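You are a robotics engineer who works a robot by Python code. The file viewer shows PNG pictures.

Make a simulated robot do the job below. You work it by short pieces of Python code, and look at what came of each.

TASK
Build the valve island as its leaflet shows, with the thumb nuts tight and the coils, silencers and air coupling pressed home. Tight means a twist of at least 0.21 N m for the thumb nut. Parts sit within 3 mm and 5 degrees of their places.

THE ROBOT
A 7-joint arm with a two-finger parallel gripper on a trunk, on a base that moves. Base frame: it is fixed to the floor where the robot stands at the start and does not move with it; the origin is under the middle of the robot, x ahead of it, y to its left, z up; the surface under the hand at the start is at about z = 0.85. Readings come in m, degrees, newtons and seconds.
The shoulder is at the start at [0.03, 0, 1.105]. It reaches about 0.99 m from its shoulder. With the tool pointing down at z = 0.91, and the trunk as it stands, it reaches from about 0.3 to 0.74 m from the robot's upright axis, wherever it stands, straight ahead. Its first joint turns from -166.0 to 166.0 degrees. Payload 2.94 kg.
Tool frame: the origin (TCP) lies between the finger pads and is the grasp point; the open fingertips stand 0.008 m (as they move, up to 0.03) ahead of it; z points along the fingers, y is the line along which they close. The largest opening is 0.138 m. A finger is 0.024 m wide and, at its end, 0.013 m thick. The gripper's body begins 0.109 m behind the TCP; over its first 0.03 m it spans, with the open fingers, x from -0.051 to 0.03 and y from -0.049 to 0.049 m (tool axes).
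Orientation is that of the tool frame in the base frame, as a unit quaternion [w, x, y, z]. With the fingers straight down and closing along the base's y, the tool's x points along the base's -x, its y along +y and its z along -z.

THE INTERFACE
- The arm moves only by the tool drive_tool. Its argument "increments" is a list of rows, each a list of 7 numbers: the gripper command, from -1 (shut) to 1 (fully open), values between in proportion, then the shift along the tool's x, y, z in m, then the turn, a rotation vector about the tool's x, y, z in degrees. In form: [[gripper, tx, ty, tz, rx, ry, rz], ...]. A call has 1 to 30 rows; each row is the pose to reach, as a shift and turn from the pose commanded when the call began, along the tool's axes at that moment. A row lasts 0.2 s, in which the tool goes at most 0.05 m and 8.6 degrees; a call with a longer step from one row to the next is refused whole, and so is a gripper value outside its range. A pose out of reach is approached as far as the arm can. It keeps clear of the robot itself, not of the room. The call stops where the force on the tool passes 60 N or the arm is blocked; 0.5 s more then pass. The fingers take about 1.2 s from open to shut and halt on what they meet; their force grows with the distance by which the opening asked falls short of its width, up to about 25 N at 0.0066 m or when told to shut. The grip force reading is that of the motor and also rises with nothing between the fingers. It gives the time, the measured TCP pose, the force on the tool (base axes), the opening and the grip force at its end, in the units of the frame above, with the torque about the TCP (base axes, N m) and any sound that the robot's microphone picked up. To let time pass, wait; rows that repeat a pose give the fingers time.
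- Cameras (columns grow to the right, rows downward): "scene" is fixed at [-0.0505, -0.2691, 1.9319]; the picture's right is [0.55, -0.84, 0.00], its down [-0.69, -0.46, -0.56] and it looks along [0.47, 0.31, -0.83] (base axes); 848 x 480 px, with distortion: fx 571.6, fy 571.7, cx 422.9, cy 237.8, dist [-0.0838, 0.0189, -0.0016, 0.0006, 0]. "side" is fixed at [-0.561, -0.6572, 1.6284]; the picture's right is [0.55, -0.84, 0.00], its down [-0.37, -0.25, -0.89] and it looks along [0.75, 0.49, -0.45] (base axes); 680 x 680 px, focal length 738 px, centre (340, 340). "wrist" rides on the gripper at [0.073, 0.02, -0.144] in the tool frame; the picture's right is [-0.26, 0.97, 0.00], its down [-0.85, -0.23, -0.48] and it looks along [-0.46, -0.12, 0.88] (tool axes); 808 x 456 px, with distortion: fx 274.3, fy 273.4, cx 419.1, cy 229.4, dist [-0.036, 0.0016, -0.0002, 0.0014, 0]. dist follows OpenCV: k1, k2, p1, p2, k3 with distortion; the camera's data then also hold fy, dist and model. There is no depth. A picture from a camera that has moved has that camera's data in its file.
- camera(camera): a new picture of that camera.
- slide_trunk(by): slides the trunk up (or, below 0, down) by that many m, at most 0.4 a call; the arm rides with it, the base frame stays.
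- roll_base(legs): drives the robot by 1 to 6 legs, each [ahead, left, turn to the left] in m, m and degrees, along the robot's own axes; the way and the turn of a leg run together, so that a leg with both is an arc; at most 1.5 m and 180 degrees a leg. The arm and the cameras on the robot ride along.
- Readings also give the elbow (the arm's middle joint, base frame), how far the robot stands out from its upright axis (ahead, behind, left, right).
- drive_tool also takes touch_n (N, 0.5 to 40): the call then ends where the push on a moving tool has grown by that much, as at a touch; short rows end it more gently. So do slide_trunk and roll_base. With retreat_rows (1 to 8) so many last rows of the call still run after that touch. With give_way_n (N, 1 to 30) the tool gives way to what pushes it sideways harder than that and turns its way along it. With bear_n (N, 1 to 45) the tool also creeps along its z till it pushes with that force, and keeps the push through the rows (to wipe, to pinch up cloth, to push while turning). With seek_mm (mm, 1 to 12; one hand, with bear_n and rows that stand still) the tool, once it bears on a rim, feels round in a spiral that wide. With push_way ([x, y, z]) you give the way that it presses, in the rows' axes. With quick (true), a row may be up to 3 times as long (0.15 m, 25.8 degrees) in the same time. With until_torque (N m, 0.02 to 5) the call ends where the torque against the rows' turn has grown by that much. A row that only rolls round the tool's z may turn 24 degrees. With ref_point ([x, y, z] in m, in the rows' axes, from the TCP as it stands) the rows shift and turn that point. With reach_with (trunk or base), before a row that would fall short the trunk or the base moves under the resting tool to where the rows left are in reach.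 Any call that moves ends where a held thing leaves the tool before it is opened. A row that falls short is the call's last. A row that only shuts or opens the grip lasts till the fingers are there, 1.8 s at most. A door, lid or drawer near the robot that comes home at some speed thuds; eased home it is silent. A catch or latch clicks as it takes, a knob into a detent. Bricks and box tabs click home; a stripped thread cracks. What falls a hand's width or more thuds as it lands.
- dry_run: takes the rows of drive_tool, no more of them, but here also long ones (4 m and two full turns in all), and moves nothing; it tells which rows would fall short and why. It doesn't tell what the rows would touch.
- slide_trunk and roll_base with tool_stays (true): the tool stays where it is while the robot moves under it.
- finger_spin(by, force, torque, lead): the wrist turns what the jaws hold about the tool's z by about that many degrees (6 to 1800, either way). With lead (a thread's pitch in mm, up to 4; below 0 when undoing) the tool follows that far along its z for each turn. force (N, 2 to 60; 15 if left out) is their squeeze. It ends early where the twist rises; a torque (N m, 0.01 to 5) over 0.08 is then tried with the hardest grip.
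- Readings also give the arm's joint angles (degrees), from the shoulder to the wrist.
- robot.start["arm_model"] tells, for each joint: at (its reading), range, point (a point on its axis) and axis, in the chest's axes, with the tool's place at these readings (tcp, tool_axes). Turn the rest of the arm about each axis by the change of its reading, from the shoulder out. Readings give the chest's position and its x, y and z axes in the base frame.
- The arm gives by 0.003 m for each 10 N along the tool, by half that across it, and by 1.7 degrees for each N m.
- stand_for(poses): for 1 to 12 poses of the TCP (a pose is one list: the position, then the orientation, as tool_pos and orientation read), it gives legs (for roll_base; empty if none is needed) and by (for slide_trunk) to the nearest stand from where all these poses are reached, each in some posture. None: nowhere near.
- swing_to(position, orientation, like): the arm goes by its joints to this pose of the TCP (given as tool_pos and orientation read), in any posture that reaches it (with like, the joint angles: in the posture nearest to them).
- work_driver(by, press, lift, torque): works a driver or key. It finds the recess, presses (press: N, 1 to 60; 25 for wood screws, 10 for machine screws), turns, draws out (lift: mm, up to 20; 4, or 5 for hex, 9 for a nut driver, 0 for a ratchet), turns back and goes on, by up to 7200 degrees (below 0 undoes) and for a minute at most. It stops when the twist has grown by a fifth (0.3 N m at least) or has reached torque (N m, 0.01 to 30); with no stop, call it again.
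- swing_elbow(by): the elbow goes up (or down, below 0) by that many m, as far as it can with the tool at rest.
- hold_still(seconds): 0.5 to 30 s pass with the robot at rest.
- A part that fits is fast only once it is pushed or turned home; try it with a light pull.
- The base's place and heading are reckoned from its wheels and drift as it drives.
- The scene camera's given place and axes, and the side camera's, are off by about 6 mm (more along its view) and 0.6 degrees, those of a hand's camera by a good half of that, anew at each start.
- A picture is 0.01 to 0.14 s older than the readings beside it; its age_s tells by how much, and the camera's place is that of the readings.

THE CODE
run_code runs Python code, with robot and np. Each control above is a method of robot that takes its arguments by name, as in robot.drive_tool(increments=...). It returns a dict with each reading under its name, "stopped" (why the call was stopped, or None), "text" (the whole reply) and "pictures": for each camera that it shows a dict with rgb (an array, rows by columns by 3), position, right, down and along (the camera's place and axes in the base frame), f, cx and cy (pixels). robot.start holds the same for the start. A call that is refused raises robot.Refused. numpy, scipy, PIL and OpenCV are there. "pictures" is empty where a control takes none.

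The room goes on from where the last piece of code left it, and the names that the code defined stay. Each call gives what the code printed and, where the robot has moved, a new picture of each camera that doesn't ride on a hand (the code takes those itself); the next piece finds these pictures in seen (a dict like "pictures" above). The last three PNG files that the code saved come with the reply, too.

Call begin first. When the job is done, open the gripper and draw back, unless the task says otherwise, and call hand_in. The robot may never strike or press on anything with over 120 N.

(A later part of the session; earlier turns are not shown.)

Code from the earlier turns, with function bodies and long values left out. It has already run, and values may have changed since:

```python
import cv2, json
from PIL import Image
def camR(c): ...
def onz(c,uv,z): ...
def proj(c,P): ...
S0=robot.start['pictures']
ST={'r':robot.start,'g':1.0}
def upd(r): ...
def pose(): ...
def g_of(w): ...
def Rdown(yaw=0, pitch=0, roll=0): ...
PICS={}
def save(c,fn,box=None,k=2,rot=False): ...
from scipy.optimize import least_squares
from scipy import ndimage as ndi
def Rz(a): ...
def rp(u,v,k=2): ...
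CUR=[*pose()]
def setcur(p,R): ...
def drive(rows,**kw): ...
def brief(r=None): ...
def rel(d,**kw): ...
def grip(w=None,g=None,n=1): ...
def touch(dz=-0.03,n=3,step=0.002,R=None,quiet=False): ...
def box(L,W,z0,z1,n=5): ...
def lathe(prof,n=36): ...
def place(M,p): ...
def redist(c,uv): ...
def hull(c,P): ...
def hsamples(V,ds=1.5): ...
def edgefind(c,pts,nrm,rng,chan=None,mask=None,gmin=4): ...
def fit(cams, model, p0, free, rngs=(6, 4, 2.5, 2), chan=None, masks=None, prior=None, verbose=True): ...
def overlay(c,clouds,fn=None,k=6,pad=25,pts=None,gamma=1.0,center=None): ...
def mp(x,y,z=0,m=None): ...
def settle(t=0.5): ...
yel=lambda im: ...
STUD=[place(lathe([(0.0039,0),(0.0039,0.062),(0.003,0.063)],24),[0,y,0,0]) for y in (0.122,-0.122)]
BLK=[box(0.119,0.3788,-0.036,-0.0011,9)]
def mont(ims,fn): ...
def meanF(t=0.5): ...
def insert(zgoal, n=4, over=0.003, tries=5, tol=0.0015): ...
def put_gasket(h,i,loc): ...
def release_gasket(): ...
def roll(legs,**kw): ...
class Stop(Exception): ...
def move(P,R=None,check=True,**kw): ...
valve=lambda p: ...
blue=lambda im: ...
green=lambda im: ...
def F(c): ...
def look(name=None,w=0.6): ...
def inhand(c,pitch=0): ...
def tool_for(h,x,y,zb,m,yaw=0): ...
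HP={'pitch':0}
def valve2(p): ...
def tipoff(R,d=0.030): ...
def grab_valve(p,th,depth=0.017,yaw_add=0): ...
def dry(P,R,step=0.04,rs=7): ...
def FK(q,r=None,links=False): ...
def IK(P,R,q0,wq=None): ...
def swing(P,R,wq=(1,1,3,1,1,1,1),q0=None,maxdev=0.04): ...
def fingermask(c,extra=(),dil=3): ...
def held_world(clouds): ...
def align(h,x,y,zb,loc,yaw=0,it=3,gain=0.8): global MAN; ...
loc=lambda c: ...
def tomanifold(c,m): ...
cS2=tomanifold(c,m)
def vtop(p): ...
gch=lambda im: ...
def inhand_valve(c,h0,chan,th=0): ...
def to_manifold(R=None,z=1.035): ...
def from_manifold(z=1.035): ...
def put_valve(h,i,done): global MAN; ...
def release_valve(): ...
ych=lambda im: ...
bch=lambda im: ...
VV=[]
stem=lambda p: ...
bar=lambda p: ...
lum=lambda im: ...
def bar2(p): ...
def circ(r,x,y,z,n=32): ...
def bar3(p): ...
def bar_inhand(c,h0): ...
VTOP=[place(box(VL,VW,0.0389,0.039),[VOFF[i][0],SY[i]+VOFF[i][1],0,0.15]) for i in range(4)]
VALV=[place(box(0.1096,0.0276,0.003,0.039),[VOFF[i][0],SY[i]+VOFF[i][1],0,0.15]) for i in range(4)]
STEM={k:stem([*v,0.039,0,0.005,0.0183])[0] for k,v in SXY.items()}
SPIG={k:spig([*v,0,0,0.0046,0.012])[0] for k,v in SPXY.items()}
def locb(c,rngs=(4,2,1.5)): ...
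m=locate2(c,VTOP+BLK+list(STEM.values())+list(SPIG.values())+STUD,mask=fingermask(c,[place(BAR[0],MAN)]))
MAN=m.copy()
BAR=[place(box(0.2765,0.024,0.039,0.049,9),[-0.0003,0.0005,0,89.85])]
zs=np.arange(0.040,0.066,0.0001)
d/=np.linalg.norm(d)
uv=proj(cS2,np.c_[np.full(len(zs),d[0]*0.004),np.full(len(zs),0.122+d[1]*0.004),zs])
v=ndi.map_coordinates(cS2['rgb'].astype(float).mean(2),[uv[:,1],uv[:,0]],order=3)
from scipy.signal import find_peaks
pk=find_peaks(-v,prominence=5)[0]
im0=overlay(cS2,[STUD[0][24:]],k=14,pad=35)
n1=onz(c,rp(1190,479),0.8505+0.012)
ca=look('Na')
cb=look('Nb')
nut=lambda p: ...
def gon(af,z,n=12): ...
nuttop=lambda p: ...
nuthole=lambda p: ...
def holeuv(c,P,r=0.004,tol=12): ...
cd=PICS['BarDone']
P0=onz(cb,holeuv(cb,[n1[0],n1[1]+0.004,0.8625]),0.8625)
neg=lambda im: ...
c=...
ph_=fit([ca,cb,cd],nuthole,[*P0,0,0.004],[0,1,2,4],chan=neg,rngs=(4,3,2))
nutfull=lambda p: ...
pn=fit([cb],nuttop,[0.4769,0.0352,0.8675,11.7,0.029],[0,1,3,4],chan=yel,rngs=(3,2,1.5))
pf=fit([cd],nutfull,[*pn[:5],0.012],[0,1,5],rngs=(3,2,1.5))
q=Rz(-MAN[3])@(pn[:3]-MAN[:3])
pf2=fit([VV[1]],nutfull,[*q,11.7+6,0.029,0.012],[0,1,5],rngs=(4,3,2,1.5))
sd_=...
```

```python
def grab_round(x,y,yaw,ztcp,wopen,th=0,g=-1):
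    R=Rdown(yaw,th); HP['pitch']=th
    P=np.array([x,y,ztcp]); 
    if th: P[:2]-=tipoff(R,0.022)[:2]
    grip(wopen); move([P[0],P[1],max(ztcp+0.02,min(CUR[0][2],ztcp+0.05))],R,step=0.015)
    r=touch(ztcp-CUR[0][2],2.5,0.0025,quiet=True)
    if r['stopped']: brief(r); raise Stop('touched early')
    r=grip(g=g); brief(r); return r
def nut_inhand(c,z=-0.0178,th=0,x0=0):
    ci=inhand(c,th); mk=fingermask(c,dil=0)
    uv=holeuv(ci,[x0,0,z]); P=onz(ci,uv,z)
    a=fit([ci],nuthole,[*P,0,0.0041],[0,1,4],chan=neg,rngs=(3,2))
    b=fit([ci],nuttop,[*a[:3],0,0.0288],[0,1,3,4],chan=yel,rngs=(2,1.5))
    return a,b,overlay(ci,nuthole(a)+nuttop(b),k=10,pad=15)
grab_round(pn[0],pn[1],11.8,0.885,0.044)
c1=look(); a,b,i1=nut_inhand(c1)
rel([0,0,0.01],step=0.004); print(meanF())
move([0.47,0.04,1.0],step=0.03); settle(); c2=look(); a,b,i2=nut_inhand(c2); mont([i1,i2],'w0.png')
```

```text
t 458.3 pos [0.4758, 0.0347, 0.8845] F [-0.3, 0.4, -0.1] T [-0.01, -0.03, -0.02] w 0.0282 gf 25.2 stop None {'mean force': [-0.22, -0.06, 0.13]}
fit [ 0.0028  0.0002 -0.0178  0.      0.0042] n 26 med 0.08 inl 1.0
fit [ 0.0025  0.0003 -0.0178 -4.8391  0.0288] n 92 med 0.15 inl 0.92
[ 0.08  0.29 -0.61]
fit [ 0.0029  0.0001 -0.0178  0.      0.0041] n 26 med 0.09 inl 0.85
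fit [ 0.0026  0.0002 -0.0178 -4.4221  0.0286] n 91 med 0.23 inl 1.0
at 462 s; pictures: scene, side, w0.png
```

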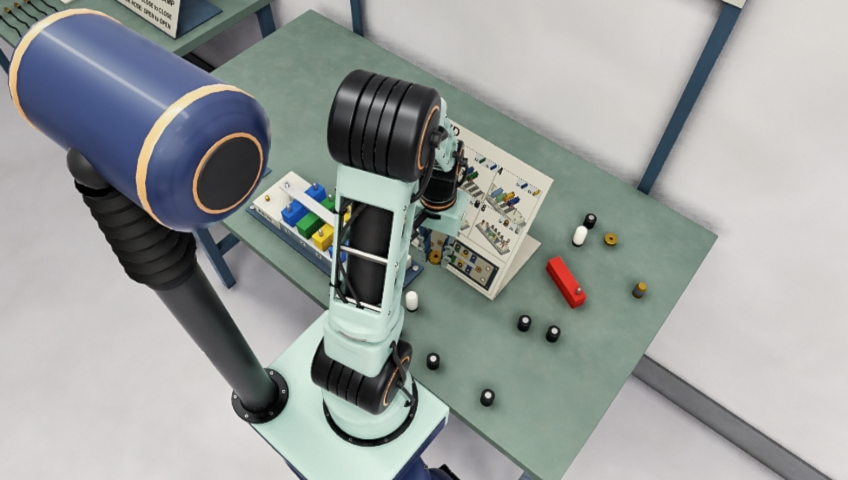

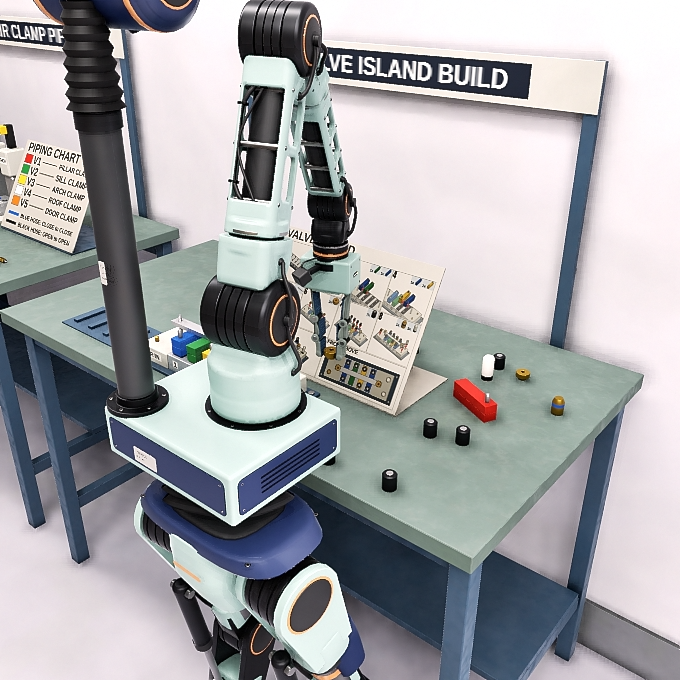

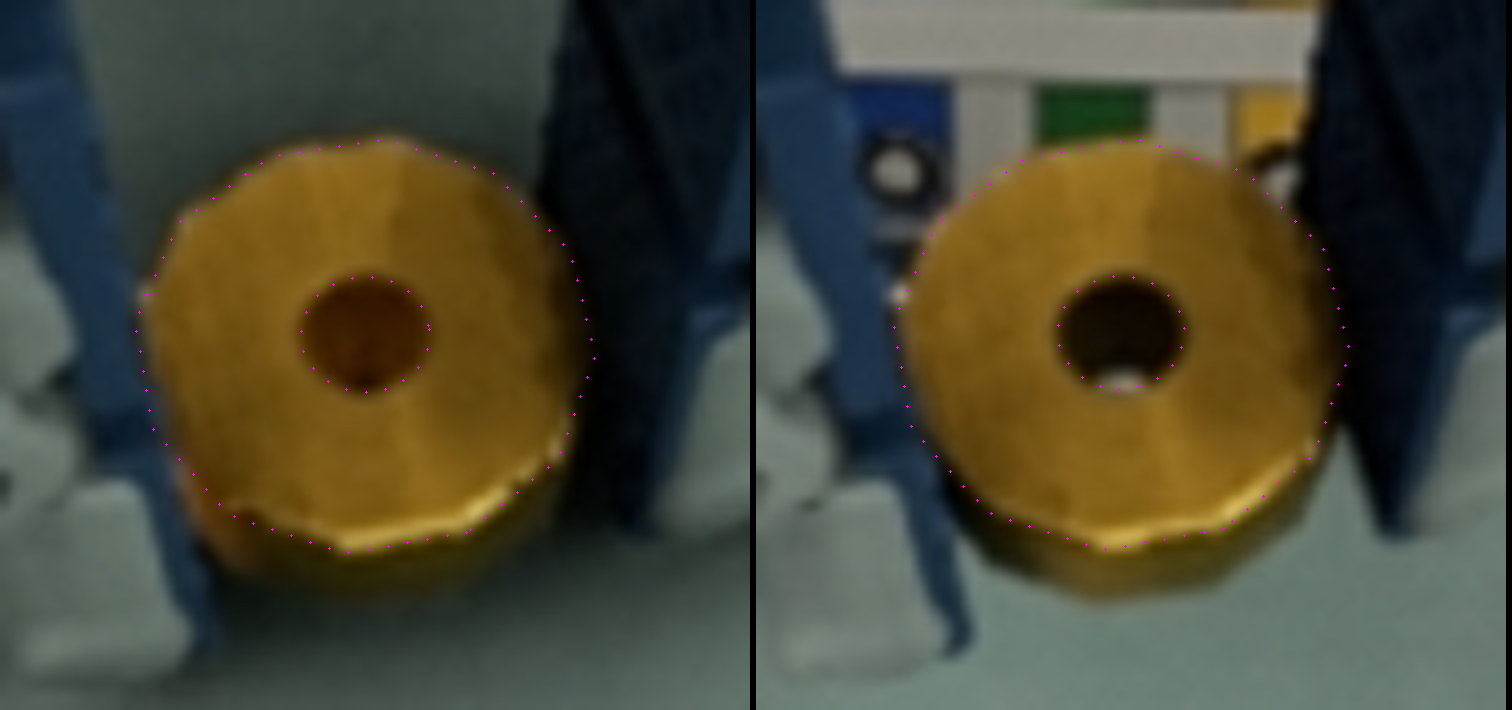

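```python
move([0.475,0.035,0.897],step=0.03); r=touch(-0.016,2.5,0.001)
zt=CUR[0][2]; grip(0.040); settle()
def centre_on_nut(z,it=4,tol=0.0003):
    for i in range(it):
        c=look(); a,b,im=nut_inhand(c,z); d=(a[:2]+b[:2])/2; print('  off mm',d*1000,'flat',b[3])
        if np.linalg.norm(d)<tol: break
        Rh=CUR[1]@Rdown(0).T; rel(Rh@np.r_[d*0.85,0],step=0.002); settle()
    return d,b,im
d,b,i1=centre_on_nut(0.8675-0.885)
r=grip(0.031); r=grip(g=-1); brief(r)
rel([0,0,0.01],step=0.004); move([0.47,0.04,1.0],step=0.03); settle(); c2=look(); a,b,i2=nut_inhand(c2,-0.0175); mont([i1,i2],'w0.png')
```

```text
t 466.4 pos [0.4757, 0.0357, 0.8849] F [0.7, -0.1, -0.1] T [0.01, -0.01, -0.02] w 0.0282 gf 24.8 stop stopped in row 15: the force on the tool changed by as much as was asked; the commanded pose now lies on the row's line, as far along as the tool got {'stopped in row 15': "the force on the tool changed by as much as was asked; the commanded pose now lies on the row's line, as far along as the tool got"}
fit [ 0.0026  0.0002 -0.0175  0.      0.0042] n 26 med 0.05 inl 1.0
fit [ 0.0023  0.0002 -0.0175 -5.0842  0.0288] n 92 med 0.08 inl 1.0
  off mm [2.4505 0.1966] flat -5.084207199254547
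fit [ 0.0013  0.0007 -0.0175  0.      0.0042] n 26 med 0.09 inl 1.0
fit [ 0.0011  0.0008 -0.0175 -5.464   0.0289] n 92 med 0.08 inl 1.0
  off mm [1.1786 0.7664] flat -5.4640474082421555
fit [-0.0005 -0.     -0.0175  0.      0.0042] n 26 med 0.08 inl 1.0
fit [-0.0008 -0.     -0.0175 -5.0329  0.0289] n 93 med 0.09 inl 1.0
  off mm [-0.6794 -0.0141] flat -5.032902667971312
fit [-0.0002 -0.0009 -0.0175  0.      0.0042] n 26 med 0.08 inl 1.0
fit [-0.0004 -0.0009 -0.0175 -5.1543  0.0289] n 93 med 0.08 inl 1.0
  off mm [-0.2837 -0.9048] flat -5.1543045879056235
t 472.6 pos [0.4772, 0.0362, 0.8842] F [0.5, -0.6, 0.4] T [-0.03, 0.03, -0.01] w 0.0276 gf 24.9 stop None {'mean force': [-0.2, -0.01, 0.19]}
fit [ 0.0012  0.0002 -0.0175  0.      0.0041] n 26 med 0.09 inl 0.92
fit [ 0.0008  0.0002 -0.0175 -6.6807  0.0286] n 91 med 0.22 inl 1.0
at 475 s; pictures: scene, side, w0.png
```

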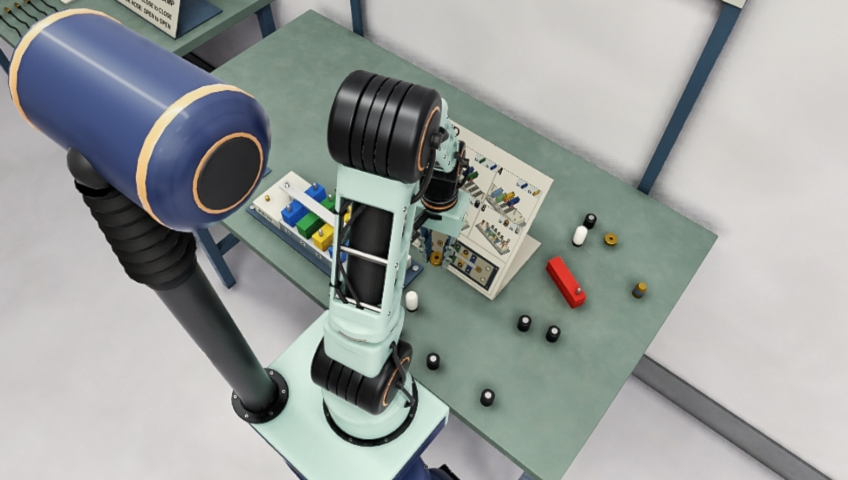

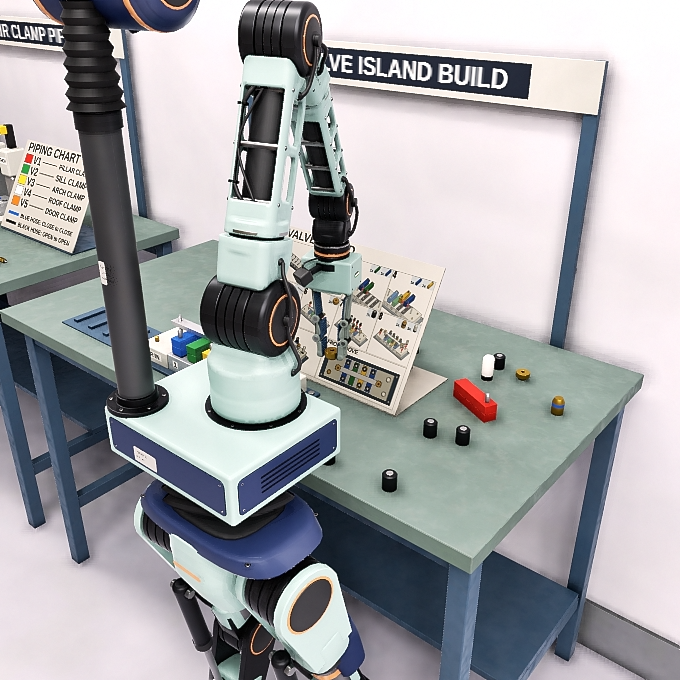

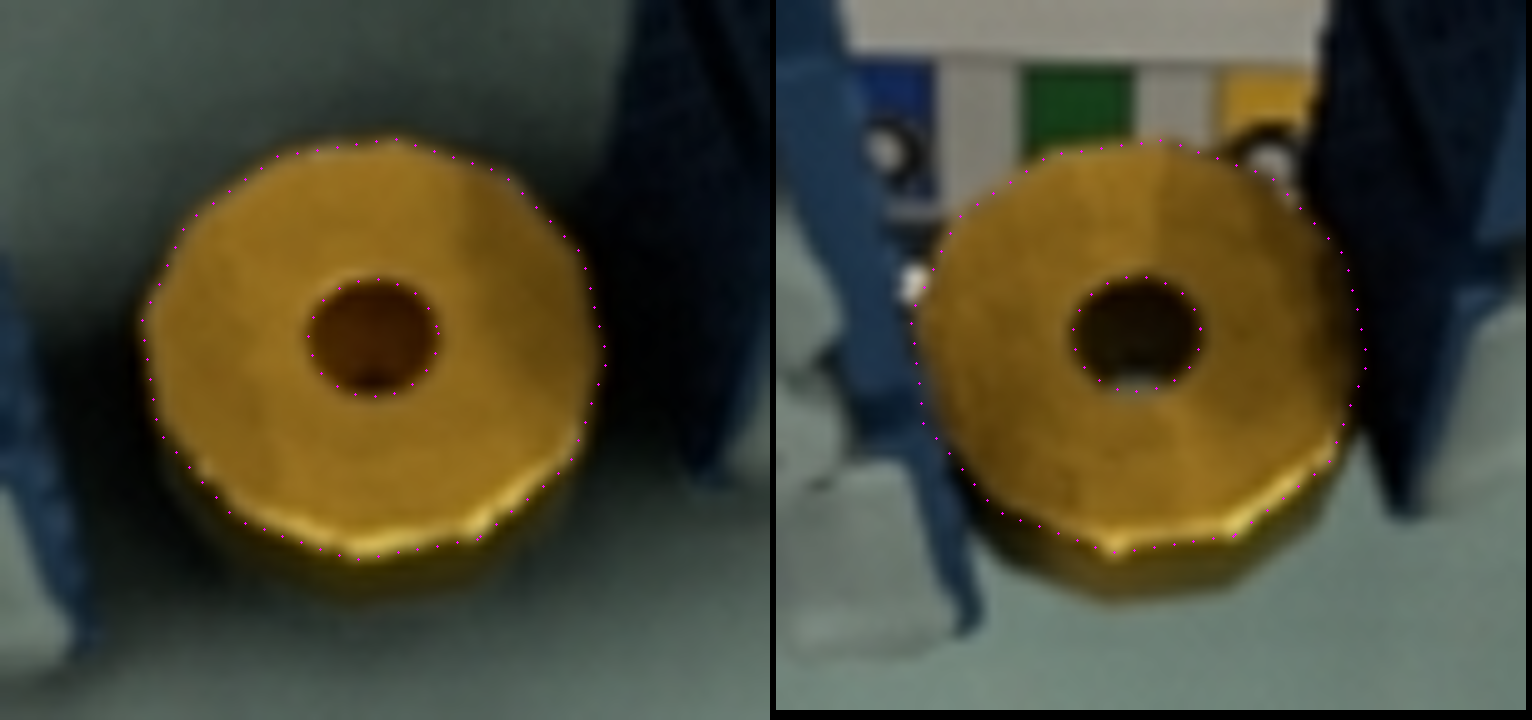

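```python
def polymask(c,P,M):
    Pc=(P-c['position'])@camR(c)
    if Pc[:,2].min()<0.02: return
    V=hull(c,P)[0]
    if abs(V).max()>2500: return
    V=redist(c,np.clip(hsamples(V,3)[0],-250,1050)); cv2.fillPoly(M,[V.round().astype(np.int32)],1)
def locate3(c,layers,held=(),m=None,rngs=(4,2,1.5),freez=True,verbose=True,tilt=False):
    # layers: list (low to high) of (fit cloud or None, occluding cloud or None) in the manifold frame
    m=(MAN if m is None else m).copy(); base=fingermask(c,held)
    free=[0,1,3]+([2] if freez else []); sc=np.array([0.2 if i==3 else 0.001 for i in free])
    for rng in rngs:
        M=np.zeros(base.shape,np.uint8); Es=[]
        for f,o in layers[::-1]:
            if f is not None:
                Pw=place(f,m)
                if ((Pw-c['position'])@camR(c))[:,2].min()>0.03:
                    V,_=hull(c,Pw); pts,nr=hsamples(V); k=(pts[:,0]>-30)&(pts[:,0]<840)&(pts[:,1]>-30)&(pts[:,1]<490)
                    if k.sum()>3:
                        E=edgefind(c,pts[k],nr[k],rng,None,base|(cv2.dilate(M,np.ones((5,5),np.uint8))>0),gmin=6)
                        if len(E): Es.append((f,E))
            if o is not None: polymask(c,place(o,m),M)
        def res(x):
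            mm=m.copy(); mm[free]=x*sc; out=[]
            for f,E in Es:
                _,eq=hull(c,place(f,mm)); out.append((E@eq[:,:2].T+eq[:,2]).max(1))
            return np.concatenate(out)
        s=least_squares(res,m[free]/sc,loss='cauchy',f_scale=max(0.35,rng/8),diff_step=1e-6); m[free]=s.x*sc
    if verbose: print('loc',m[:4],'n',len(s.fun),'med',round(float(np.median(abs(s.fun))),2),'inl',round(float(np.mean(abs(s.fun)<0.7)),2))
    return m
BARTOP=place(box(0.2765,0.024,0.0489,0.049,9),[-0.0003,0.0005,0,89.85])
STIP=[place(lathe([(0.004,0.049),(0.004,0.061),(0.003,0.0625)],24),[0,y,0,0]) for y in (0.122,-0.122)]
EXTRA={}
def layers():
    L=[(BLK[0],None)]+[(SPIG[k],SPIG[k]) for k in SPIG if k not in EXTRA]+[(None,S) for S in STUD]+[(None,V) for V in VALV]
    L=[(BLK[0],None)]+[(SPIG[k],SPIG[k]) for k in SPIG if k not in EXTRA]+[(None,S) for S in STUD]+[(T,V) for T,V in zip(VTOP,VALV)]
    L+=[(BARTOP,BAR[0])]+[(STEM[k],STEM[k]) for k in STEM if k not in EXTRA]+[(None,S) for S in STIP]+[(None,v) for v in EXTRA.values()]
    return L
NUTM=np.vstack([gon(0.029,0.017),gon(0.029,0.006),circ(0.009,0,0,0)])
h=np.array([0.001,0.0002,-0.0345,0])
def locn(c,rngs=(4,2,1.5)): return locate3(c,layers(),held_world([place(NUTM,h)]),rngs=rngs)
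YS=100
P,R=tool_for(h,0,-0.122,0.085,MAN,YS); move([0.47,0.12,1.03],Rdown(40)); move([P[0],P[1],1.03],R); move(P,R,step=0.01); settle(); print(ST['r']['joint angles'])
c=look(); m=locn(c,(6,4,2,1.5)); m=locate3(c,layers(),held_world([place(NUTM,h)]),m=m)
overlay(c,[place(f,m) for f,o in layers() if f is not None]+[place(STIP[1],m)],'w0.png',k=3)
```

```text
[-19.4, 16.3, 28.4, 127.8, -12.5, 38.4, -43.3]
loc [ 0.4474  0.3091  0.896  -5.8643] n 562 med 0.21 inl 0.72
loc [ 0.4474  0.3091  0.8961 -5.8689] n 562 med 0.21 inl 0.72
at 480 s; pictures: scene, side, w0.png
```

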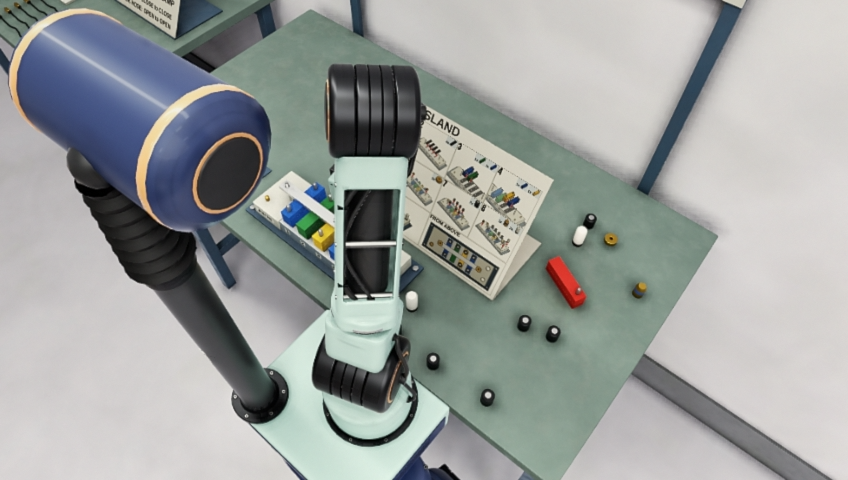

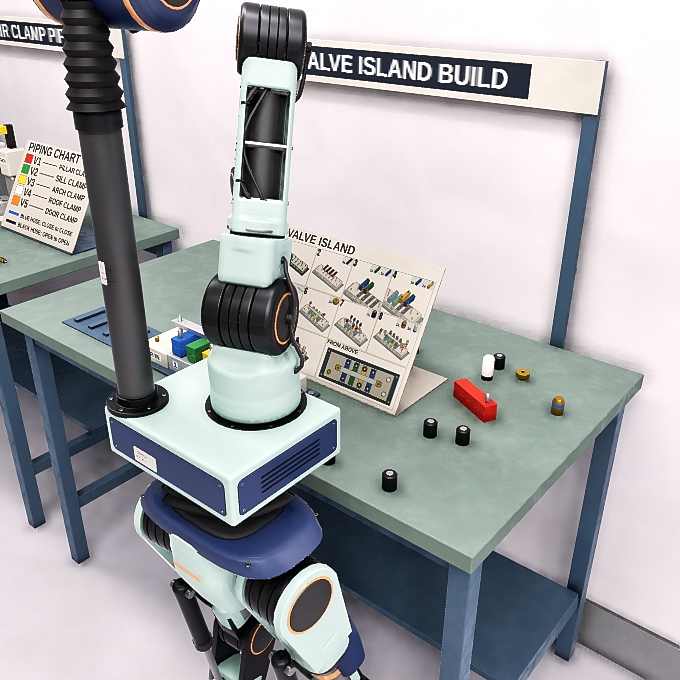

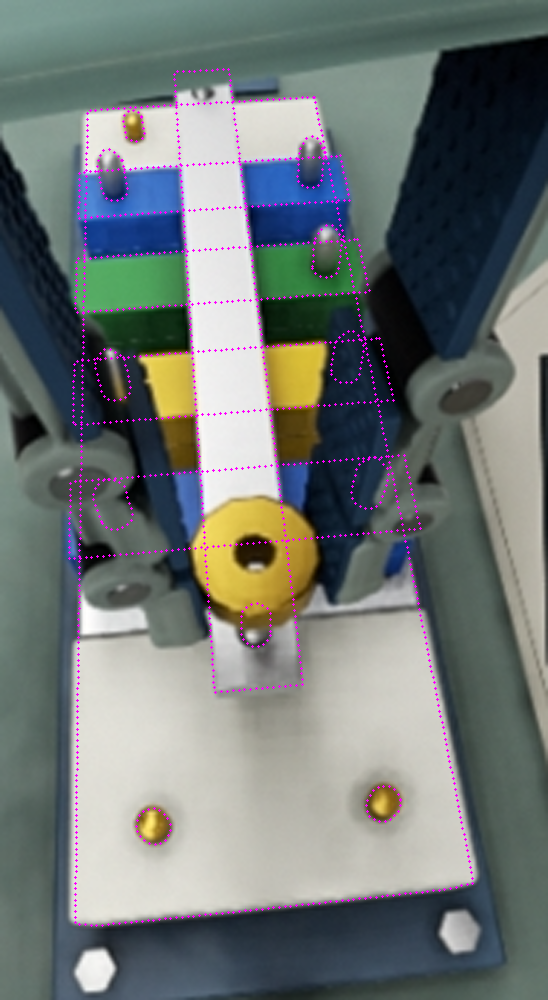

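```python
MAN=m.copy()
P,R=tool_for(h,0,-0.122,0.069,MAN,YS); move(P,R,step=0.004); settle()
c=align(h,0,-0.122,0.066,locn,yaw=YS,it=4,gain=0.7)
r=touch(-0.016,3,0.0007); F_=meanF(); print(F_)
c=look(); m=locn(c); print('nut bottom',CUR[0][2]+h[2]-m[2],Rz(-m[3])@(tool_for(h,0,-0.122,0.06,m,YS)[0]-CUR[0]))
a,b,im=nut_inhand(c,-0.0175); Image.fromarray(im).save('w0.png')
```

```text
loc [ 0.4467  0.3089  0.8958 -5.8575] n 569 med 0.23 inl 0.7
  corr mm [-1.01  0.31 -3.  ] rot [-0.03  0.07  0.07]
loc [ 0.4464  0.3094  0.8963 -5.798 ] n 557 med 0.26 inl 0.69
  corr mm [-0.46  0.62  0.5 ] rot [-0.    0.    0.06]
loc [ 0.4459  0.3098  0.8969 -5.7331] n 556 med 0.26 inl 0.67
  corr mm [-0.49  0.6   0.6 ] rot [-0.    0.    0.06]
loc [ 0.4463  0.309   0.8961 -5.668 ] n 562 med 0.24 inl 0.69
  corr mm [ 0.33 -0.65 -0.77] rot [-0.    0.    0.07]
t 490.0 pos [0.4355, 0.1879, 0.9837] F [-0.3, -1.1, -0.4] T [-0.01, 0.06, 0.02] w 0.0276 gf 24.5 stop stopped in row 19: the force on the tool changed by as much as was asked; the commanded pose now lies on the row's line, as far along as the tool got {'stopped in row 19': "the force on the tool changed by as much as was asked; the commanded pose now lies on the row's line, as far along as the tool got"}
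[-0.23 -0.12 -0.06]
loc [ 0.4471  0.3094  0.8955 -5.9668] n 555 med 0.28 inl 0.77
nut bottom 0.0534122956930958 [ 0.0001 -0.0004  0.0066]
fit [ 0.0008  0.0004 -0.0175  0.      0.0045] n 28 med 0.12 inl 1.0
fit [ 0.0008  0.0005 -0.0175 -5.852   0.0279] n 90 med 0.1 inl 0.99
at 491 s; pictures: scene, side, w0.png
```

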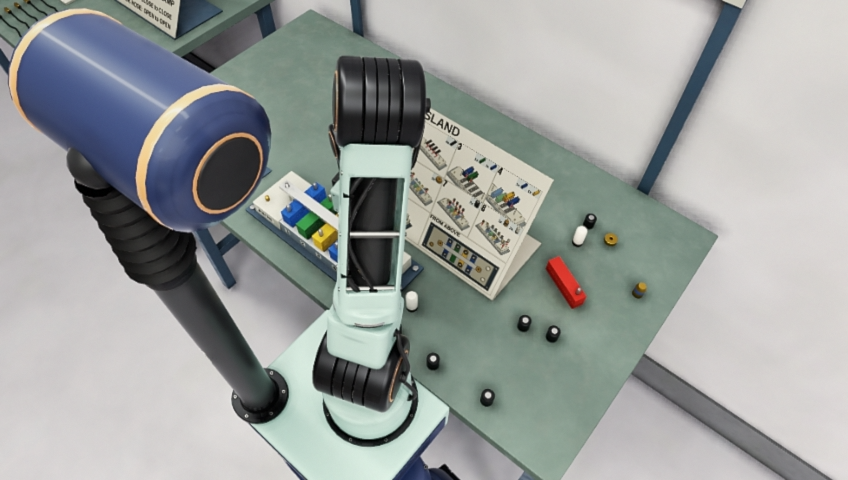

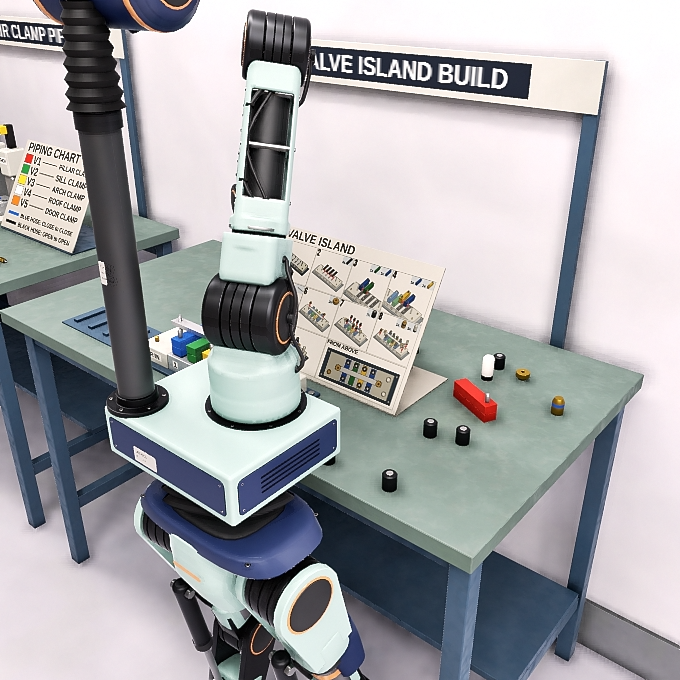

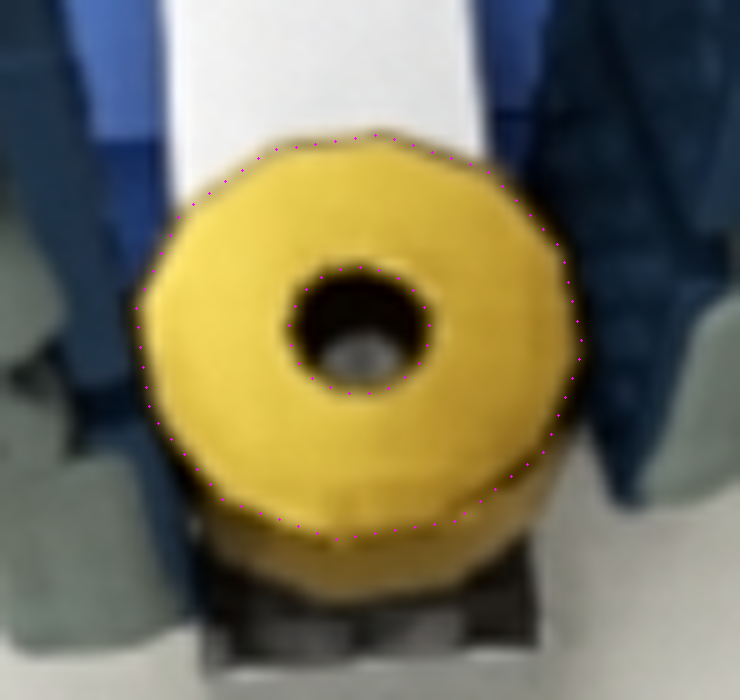

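```python
MAN=m.copy()
rows=[[-1,0,0,0,0,0,8.0*i] for i in range(1,26)]
r=drive(rows,ref_point=[-0.0008,0.0003,0.02],bear_n=4,until_torque=0.1); setcur(*pose()); brief(r); print(r['joint angles'])
F_=meanF(); print(F_,ST['r']['wrist_torque'])
c=look(); m=locn(c); print('nut bottom',CUR[0][2]+h[2]-m[2],Rz(-m[3])@(CUR[0]-mp(0,-0.122,0,m)))
a,b,im=nut_inhand(c,-0.0175); save(c,'w0.png',rot=True,k=1.5)
```

```text
t 496.0 pos [0.4359, 0.1899, 0.9843] F [3.2, 1.8, 3.0] T [-0.02, 0.03, 0.03] w 0.0276 gf 24.9 stop None {}
[-62.2, 19.8, -18.8, 128.7, 11.5, 33.0, 134.4]
[1.67 2.17 3.04] [-0.02, 0.01, 0.03]
loc [ 0.4474  0.3104  0.896  -5.3835] n 1140 med 0.38 inl 0.9
nut bottom 0.05381058839569097 [-0.0002  0.001   0.0883]
fit [ 0.001   0.0001 -0.0175  0.      0.0044] n 28 med 0.07 inl 1.0
fit [ 0.0004  0.0001 -0.0175 -5.0164  0.0284] n 82 med 0.16 inl 0.99
at 497 s; pictures: scene, side, w0.png
```

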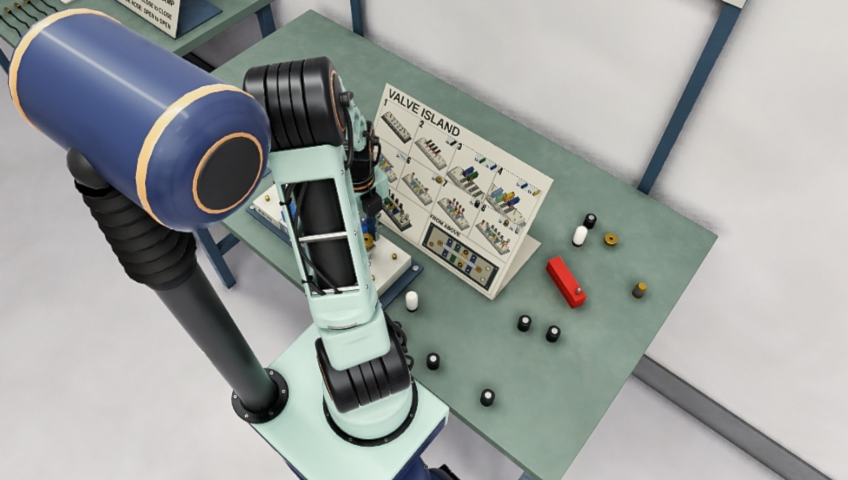

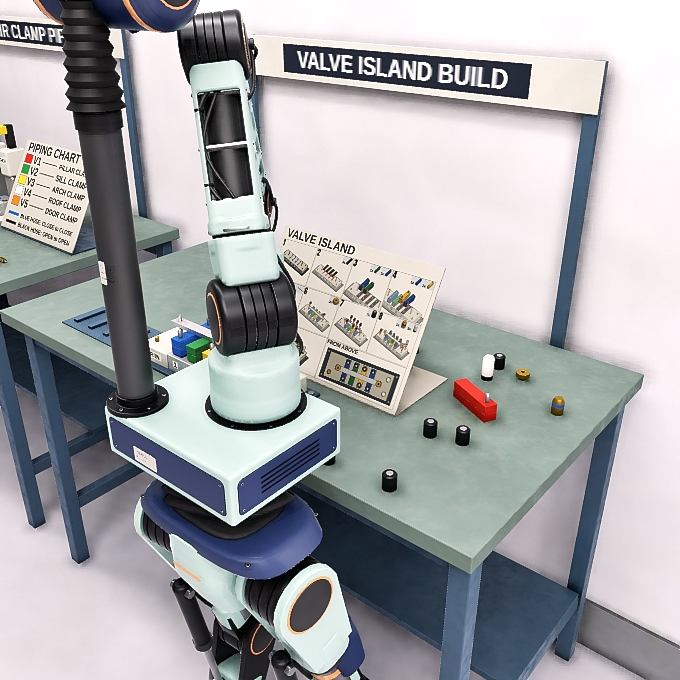

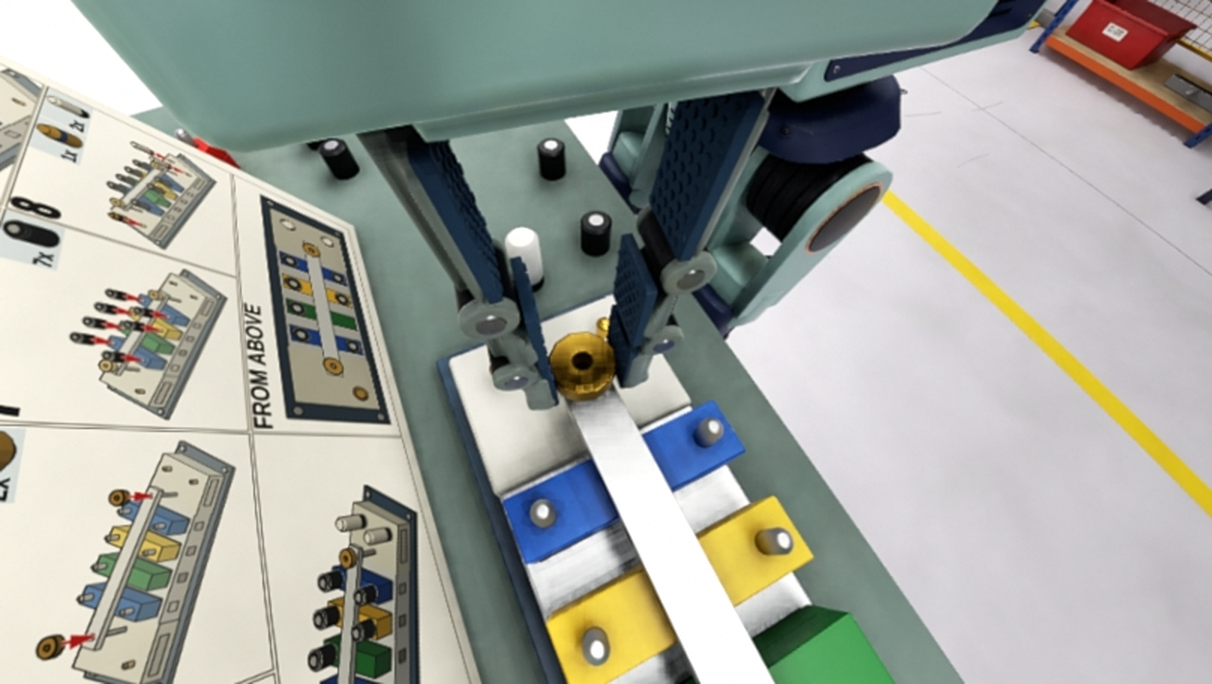

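```python
z0=CUR[0][2]
r=touch(0.004,6,0.0005); F_=meanF(); print(F_,CUR[0][2]-z0)
a,b,im=nut_inhand(look(),-0.0175)
```

```text
t 498.5 pos [0.4359, 0.1899, 0.9843] F [1.0, 0.6, 0.4] T [0.0, 0.03, -0.04] w 0.0276 gf 24.3 stop stopped in row 7: the force on the tool changed by as much as was asked; the commanded pose now lies on the row's line, as far along as the tool got {'stopped in row 7': "the force on the tool changed by as much as was asked; the commanded pose now lies on the row's line, as far along as the tool got"}
[ 1.53  0.78 -0.17] 0.0
fit [ 0.001   0.0001 -0.0175  0.      0.0044] n 28 med 0.07 inl 1.0
fit [ 0.0004  0.     -0.0175 -4.651   0.0284] n 83 med 0.16 inl 0.98
at 499 s; pictures: scene, side
```

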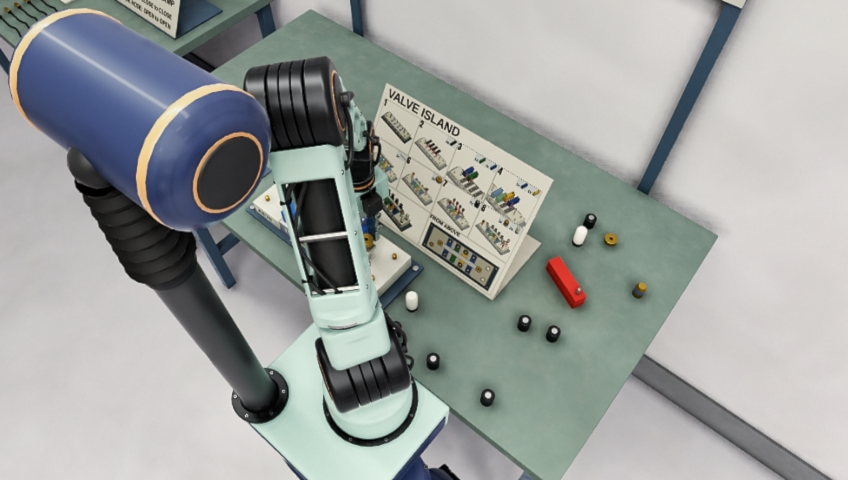

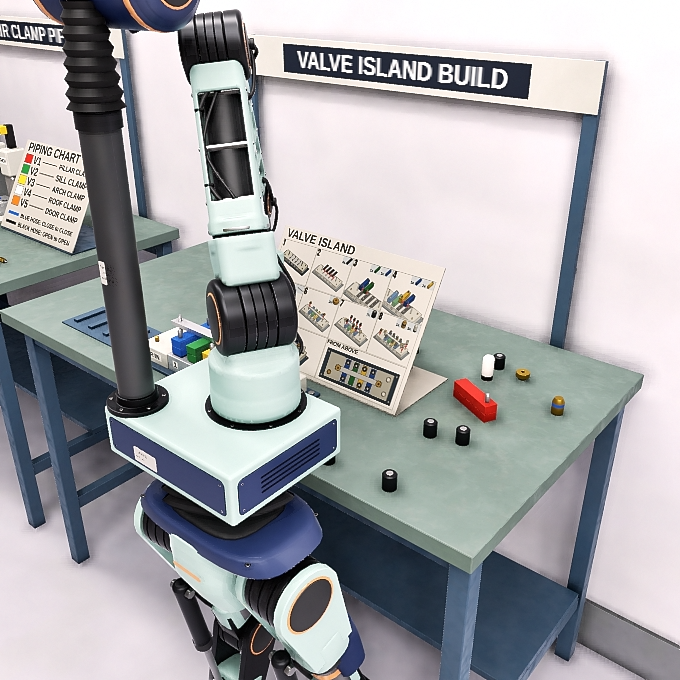

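```python
grip(0.040)
def yaw_now(): return np.degrees(np.arctan2(*(CUR[1]@Rdown(0).T)[1::-1,0]))
print(yaw_now())
move(CUR[0],Rdown(-30)); move(CUR[0],Rdown(40)); settle()
d,b,i1=centre_on_nut(-0.0175,it=5,tol=0.0004)
z0=CUR[0][2]
r=upd(robot.finger_spin(by=720,lead=1.25,force=15)); print(r['text']); setcur(*pose()); ST['g']=g_of(r['gripper_width'])
print(CUR[0][2]-z0,yaw_now())
c=look(); m=locn(c); print('TCP rel stud',Rz(-m[3])@(CUR[0]-mp(0,-0.122,0,m)))
a,b,im=nut_inhand(c,-0.0175); mont([i1,im],'w0.png')
```

```text
-105.52646114410953
fit [ 0.0007  0.0001 -0.0175  0.      0.0041] n 26 med 0.07 inl 1.0
fit [ 0.0004  0.0002 -0.0175 -2.6731  0.0284] n 89 med 0.22 inl 1.0
  off mm [0.5677 0.1612] flat -2.6730811580123146
fit [ 0.0007  0.0001 -0.0175  0.      0.0041] n 26 med 0.06 inl 1.0
fit [ 0.0005  0.0002 -0.0175 -2.6757  0.0284] n 89 med 0.2 inl 0.99
  off mm [0.573  0.1394] flat -2.6756716561182006
fit [-0.0009  0.0003 -0.0175  0.      0.0041] n 26 med 0.07 inl 1.0
fit [-0.0013  0.0003 -0.0175 -0.518   0.0285] n 92 med 0.21 inl 1.0
  off mm [-1.106   0.3123] flat -0.518030160110706
fit [-0.     -0.0008 -0.0175  0.      0.0041] n 26 med 0.06 inl 1.0
fit [-0.0003 -0.0007 -0.0175 -0.6769  0.0285] n 91 med 0.18 inl 1.0
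  off mm [-0.172  -0.7596] flat -0.6769391048080503
fit [ 0.0001  0.0002 -0.0175  0.      0.0041] n 26 med 0.08 inl 1.0
fit [-0.0001  0.0002 -0.0175 -0.6175  0.0283] n 91 med 0.18 inl 0.96
  off mm [0.0287 0.2159] flat -0.6175150615405552
time_s: 547.1
tool_pos: [0.4348, 0.1879, 0.9804]
orientation: [-0.006, 0.941, 0.338, -0.002]
wrist_force: [-0.1, -0.4, -0.5]
mean force: [0.14, -0.07, 0.05]
wrist_torque: [-0.01, -0.02, -0.01]
gripper_width: 0.044
grasp_force: 0.1
joint angles: [-80.0, 24.1, -40.0, 128.8, 27.9, 35.6, 153.9]
elbow: [0.2196, 0.1138, 1.5212]
trunk travel left (down, up): [-0.423, 0.031]
robot x, y, heading: [0.1233, -0.0343, -6.2]
stands out: [0.376, 0.283, 0.314, 0.283]
chest position: [0.123, -0.04, 1.204]
chest axes: [[0.9947, -0.1026, 0.0], [0.1026, 0.9947, 0.0], [0.0, 0.0, 1.0]]
stops so far: 1
fingers rolled: 720.0
strokes: 5
-0.0034119999999998596 -140.48430588466724
loc [ 0.4469  0.3094  0.8949 -5.6348] n 2030 med 0.29 inl 0.8
TCP rel stud [-0.0001 -0.0001  0.0855]
fit [-0.0003  0.0002 -0.0175  0.      0.0046] n 28 med 0.11 inl 1.0
fit [-0.0007  0.0003 -0.0175  8.121   0.0283] n 89 med 0.24 inl 0.97
at 547 s; pictures: scene, side, w0.png
```

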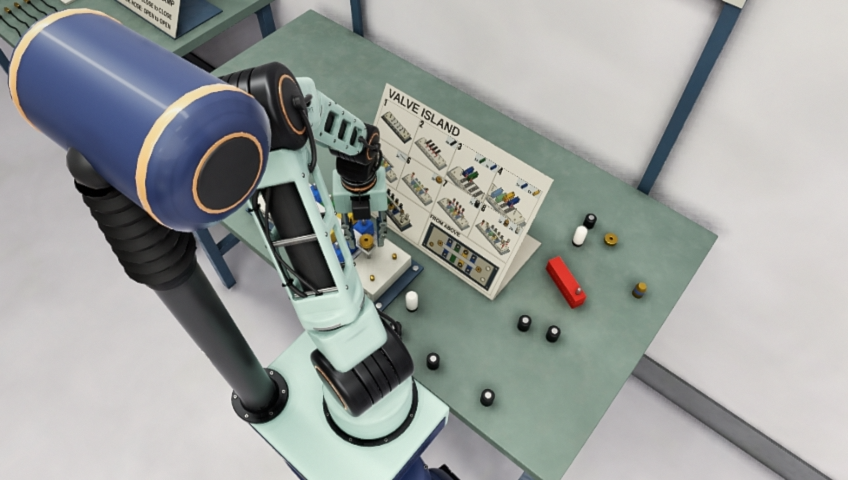

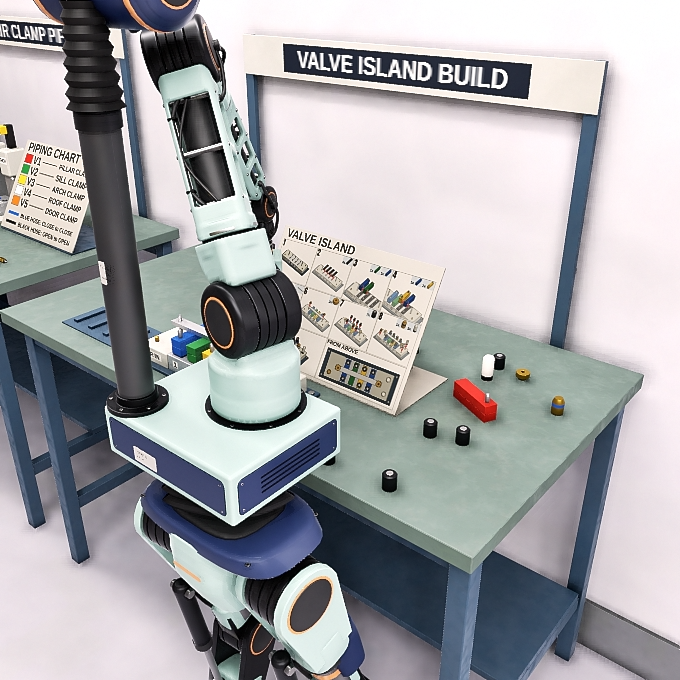

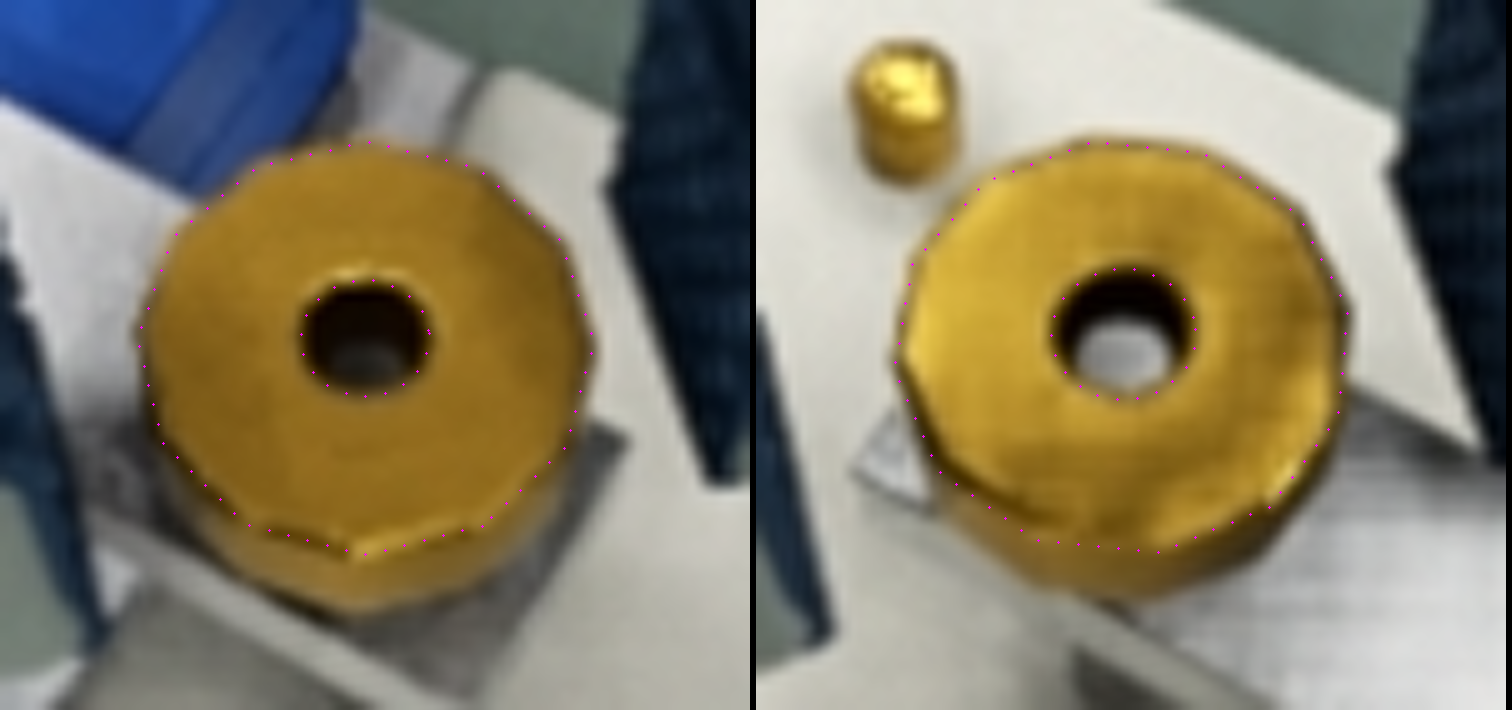

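```python
MAN=m.copy(); MAN[3]=-5.8
EXTRA['nutR']=place(NUTM,[0,-0.122,0.051,0])
rel([0,0,0.05],step=0.02); move(CUR[0],Rdown(-70)); move(CUR[0],Rdown(-6)); print(ST['r']['joint angles'])
from_manifold(); grip(0.05); move([0.70,-0.25,1.0],Rdown(-40)); move([0.80,-0.225,0.95],Rdown(-40)); settle(); print(ST['r']['joint angles'])
c=look('N2'); P0=onz(c,holeuv(c,[0.80,-0.225,0.8675]),0.8675)
a=fit([c],nuthole,[*P0,0,0.0041],[0,1,4],chan=neg,rngs=(3,2)); pn=fit([c],nuttop,[*a[:3],0,0.0288],[0,1,3,4],chan=yel,rngs=(2,1.5))
overlay(c,nuttop(pn),'w0.png',k=4,pad=130)
```

```text
[-61.7, 13.2, -18.1, 126.8, 6.2, 40.8, 39.4]
[-3.4, 67.1, -33.3, 50.2, 32.6, 69.8, 10.7]
fit [ 0.7983 -0.2241  0.8675  0.      0.004 ] n 20 med 0.04 inl 1.0
fit [ 0.7982 -0.2238  0.8675  1.8721  0.0287] n 72 med 0.07 inl 1.0
at 562 s; pictures: scene, side, w0.png
```

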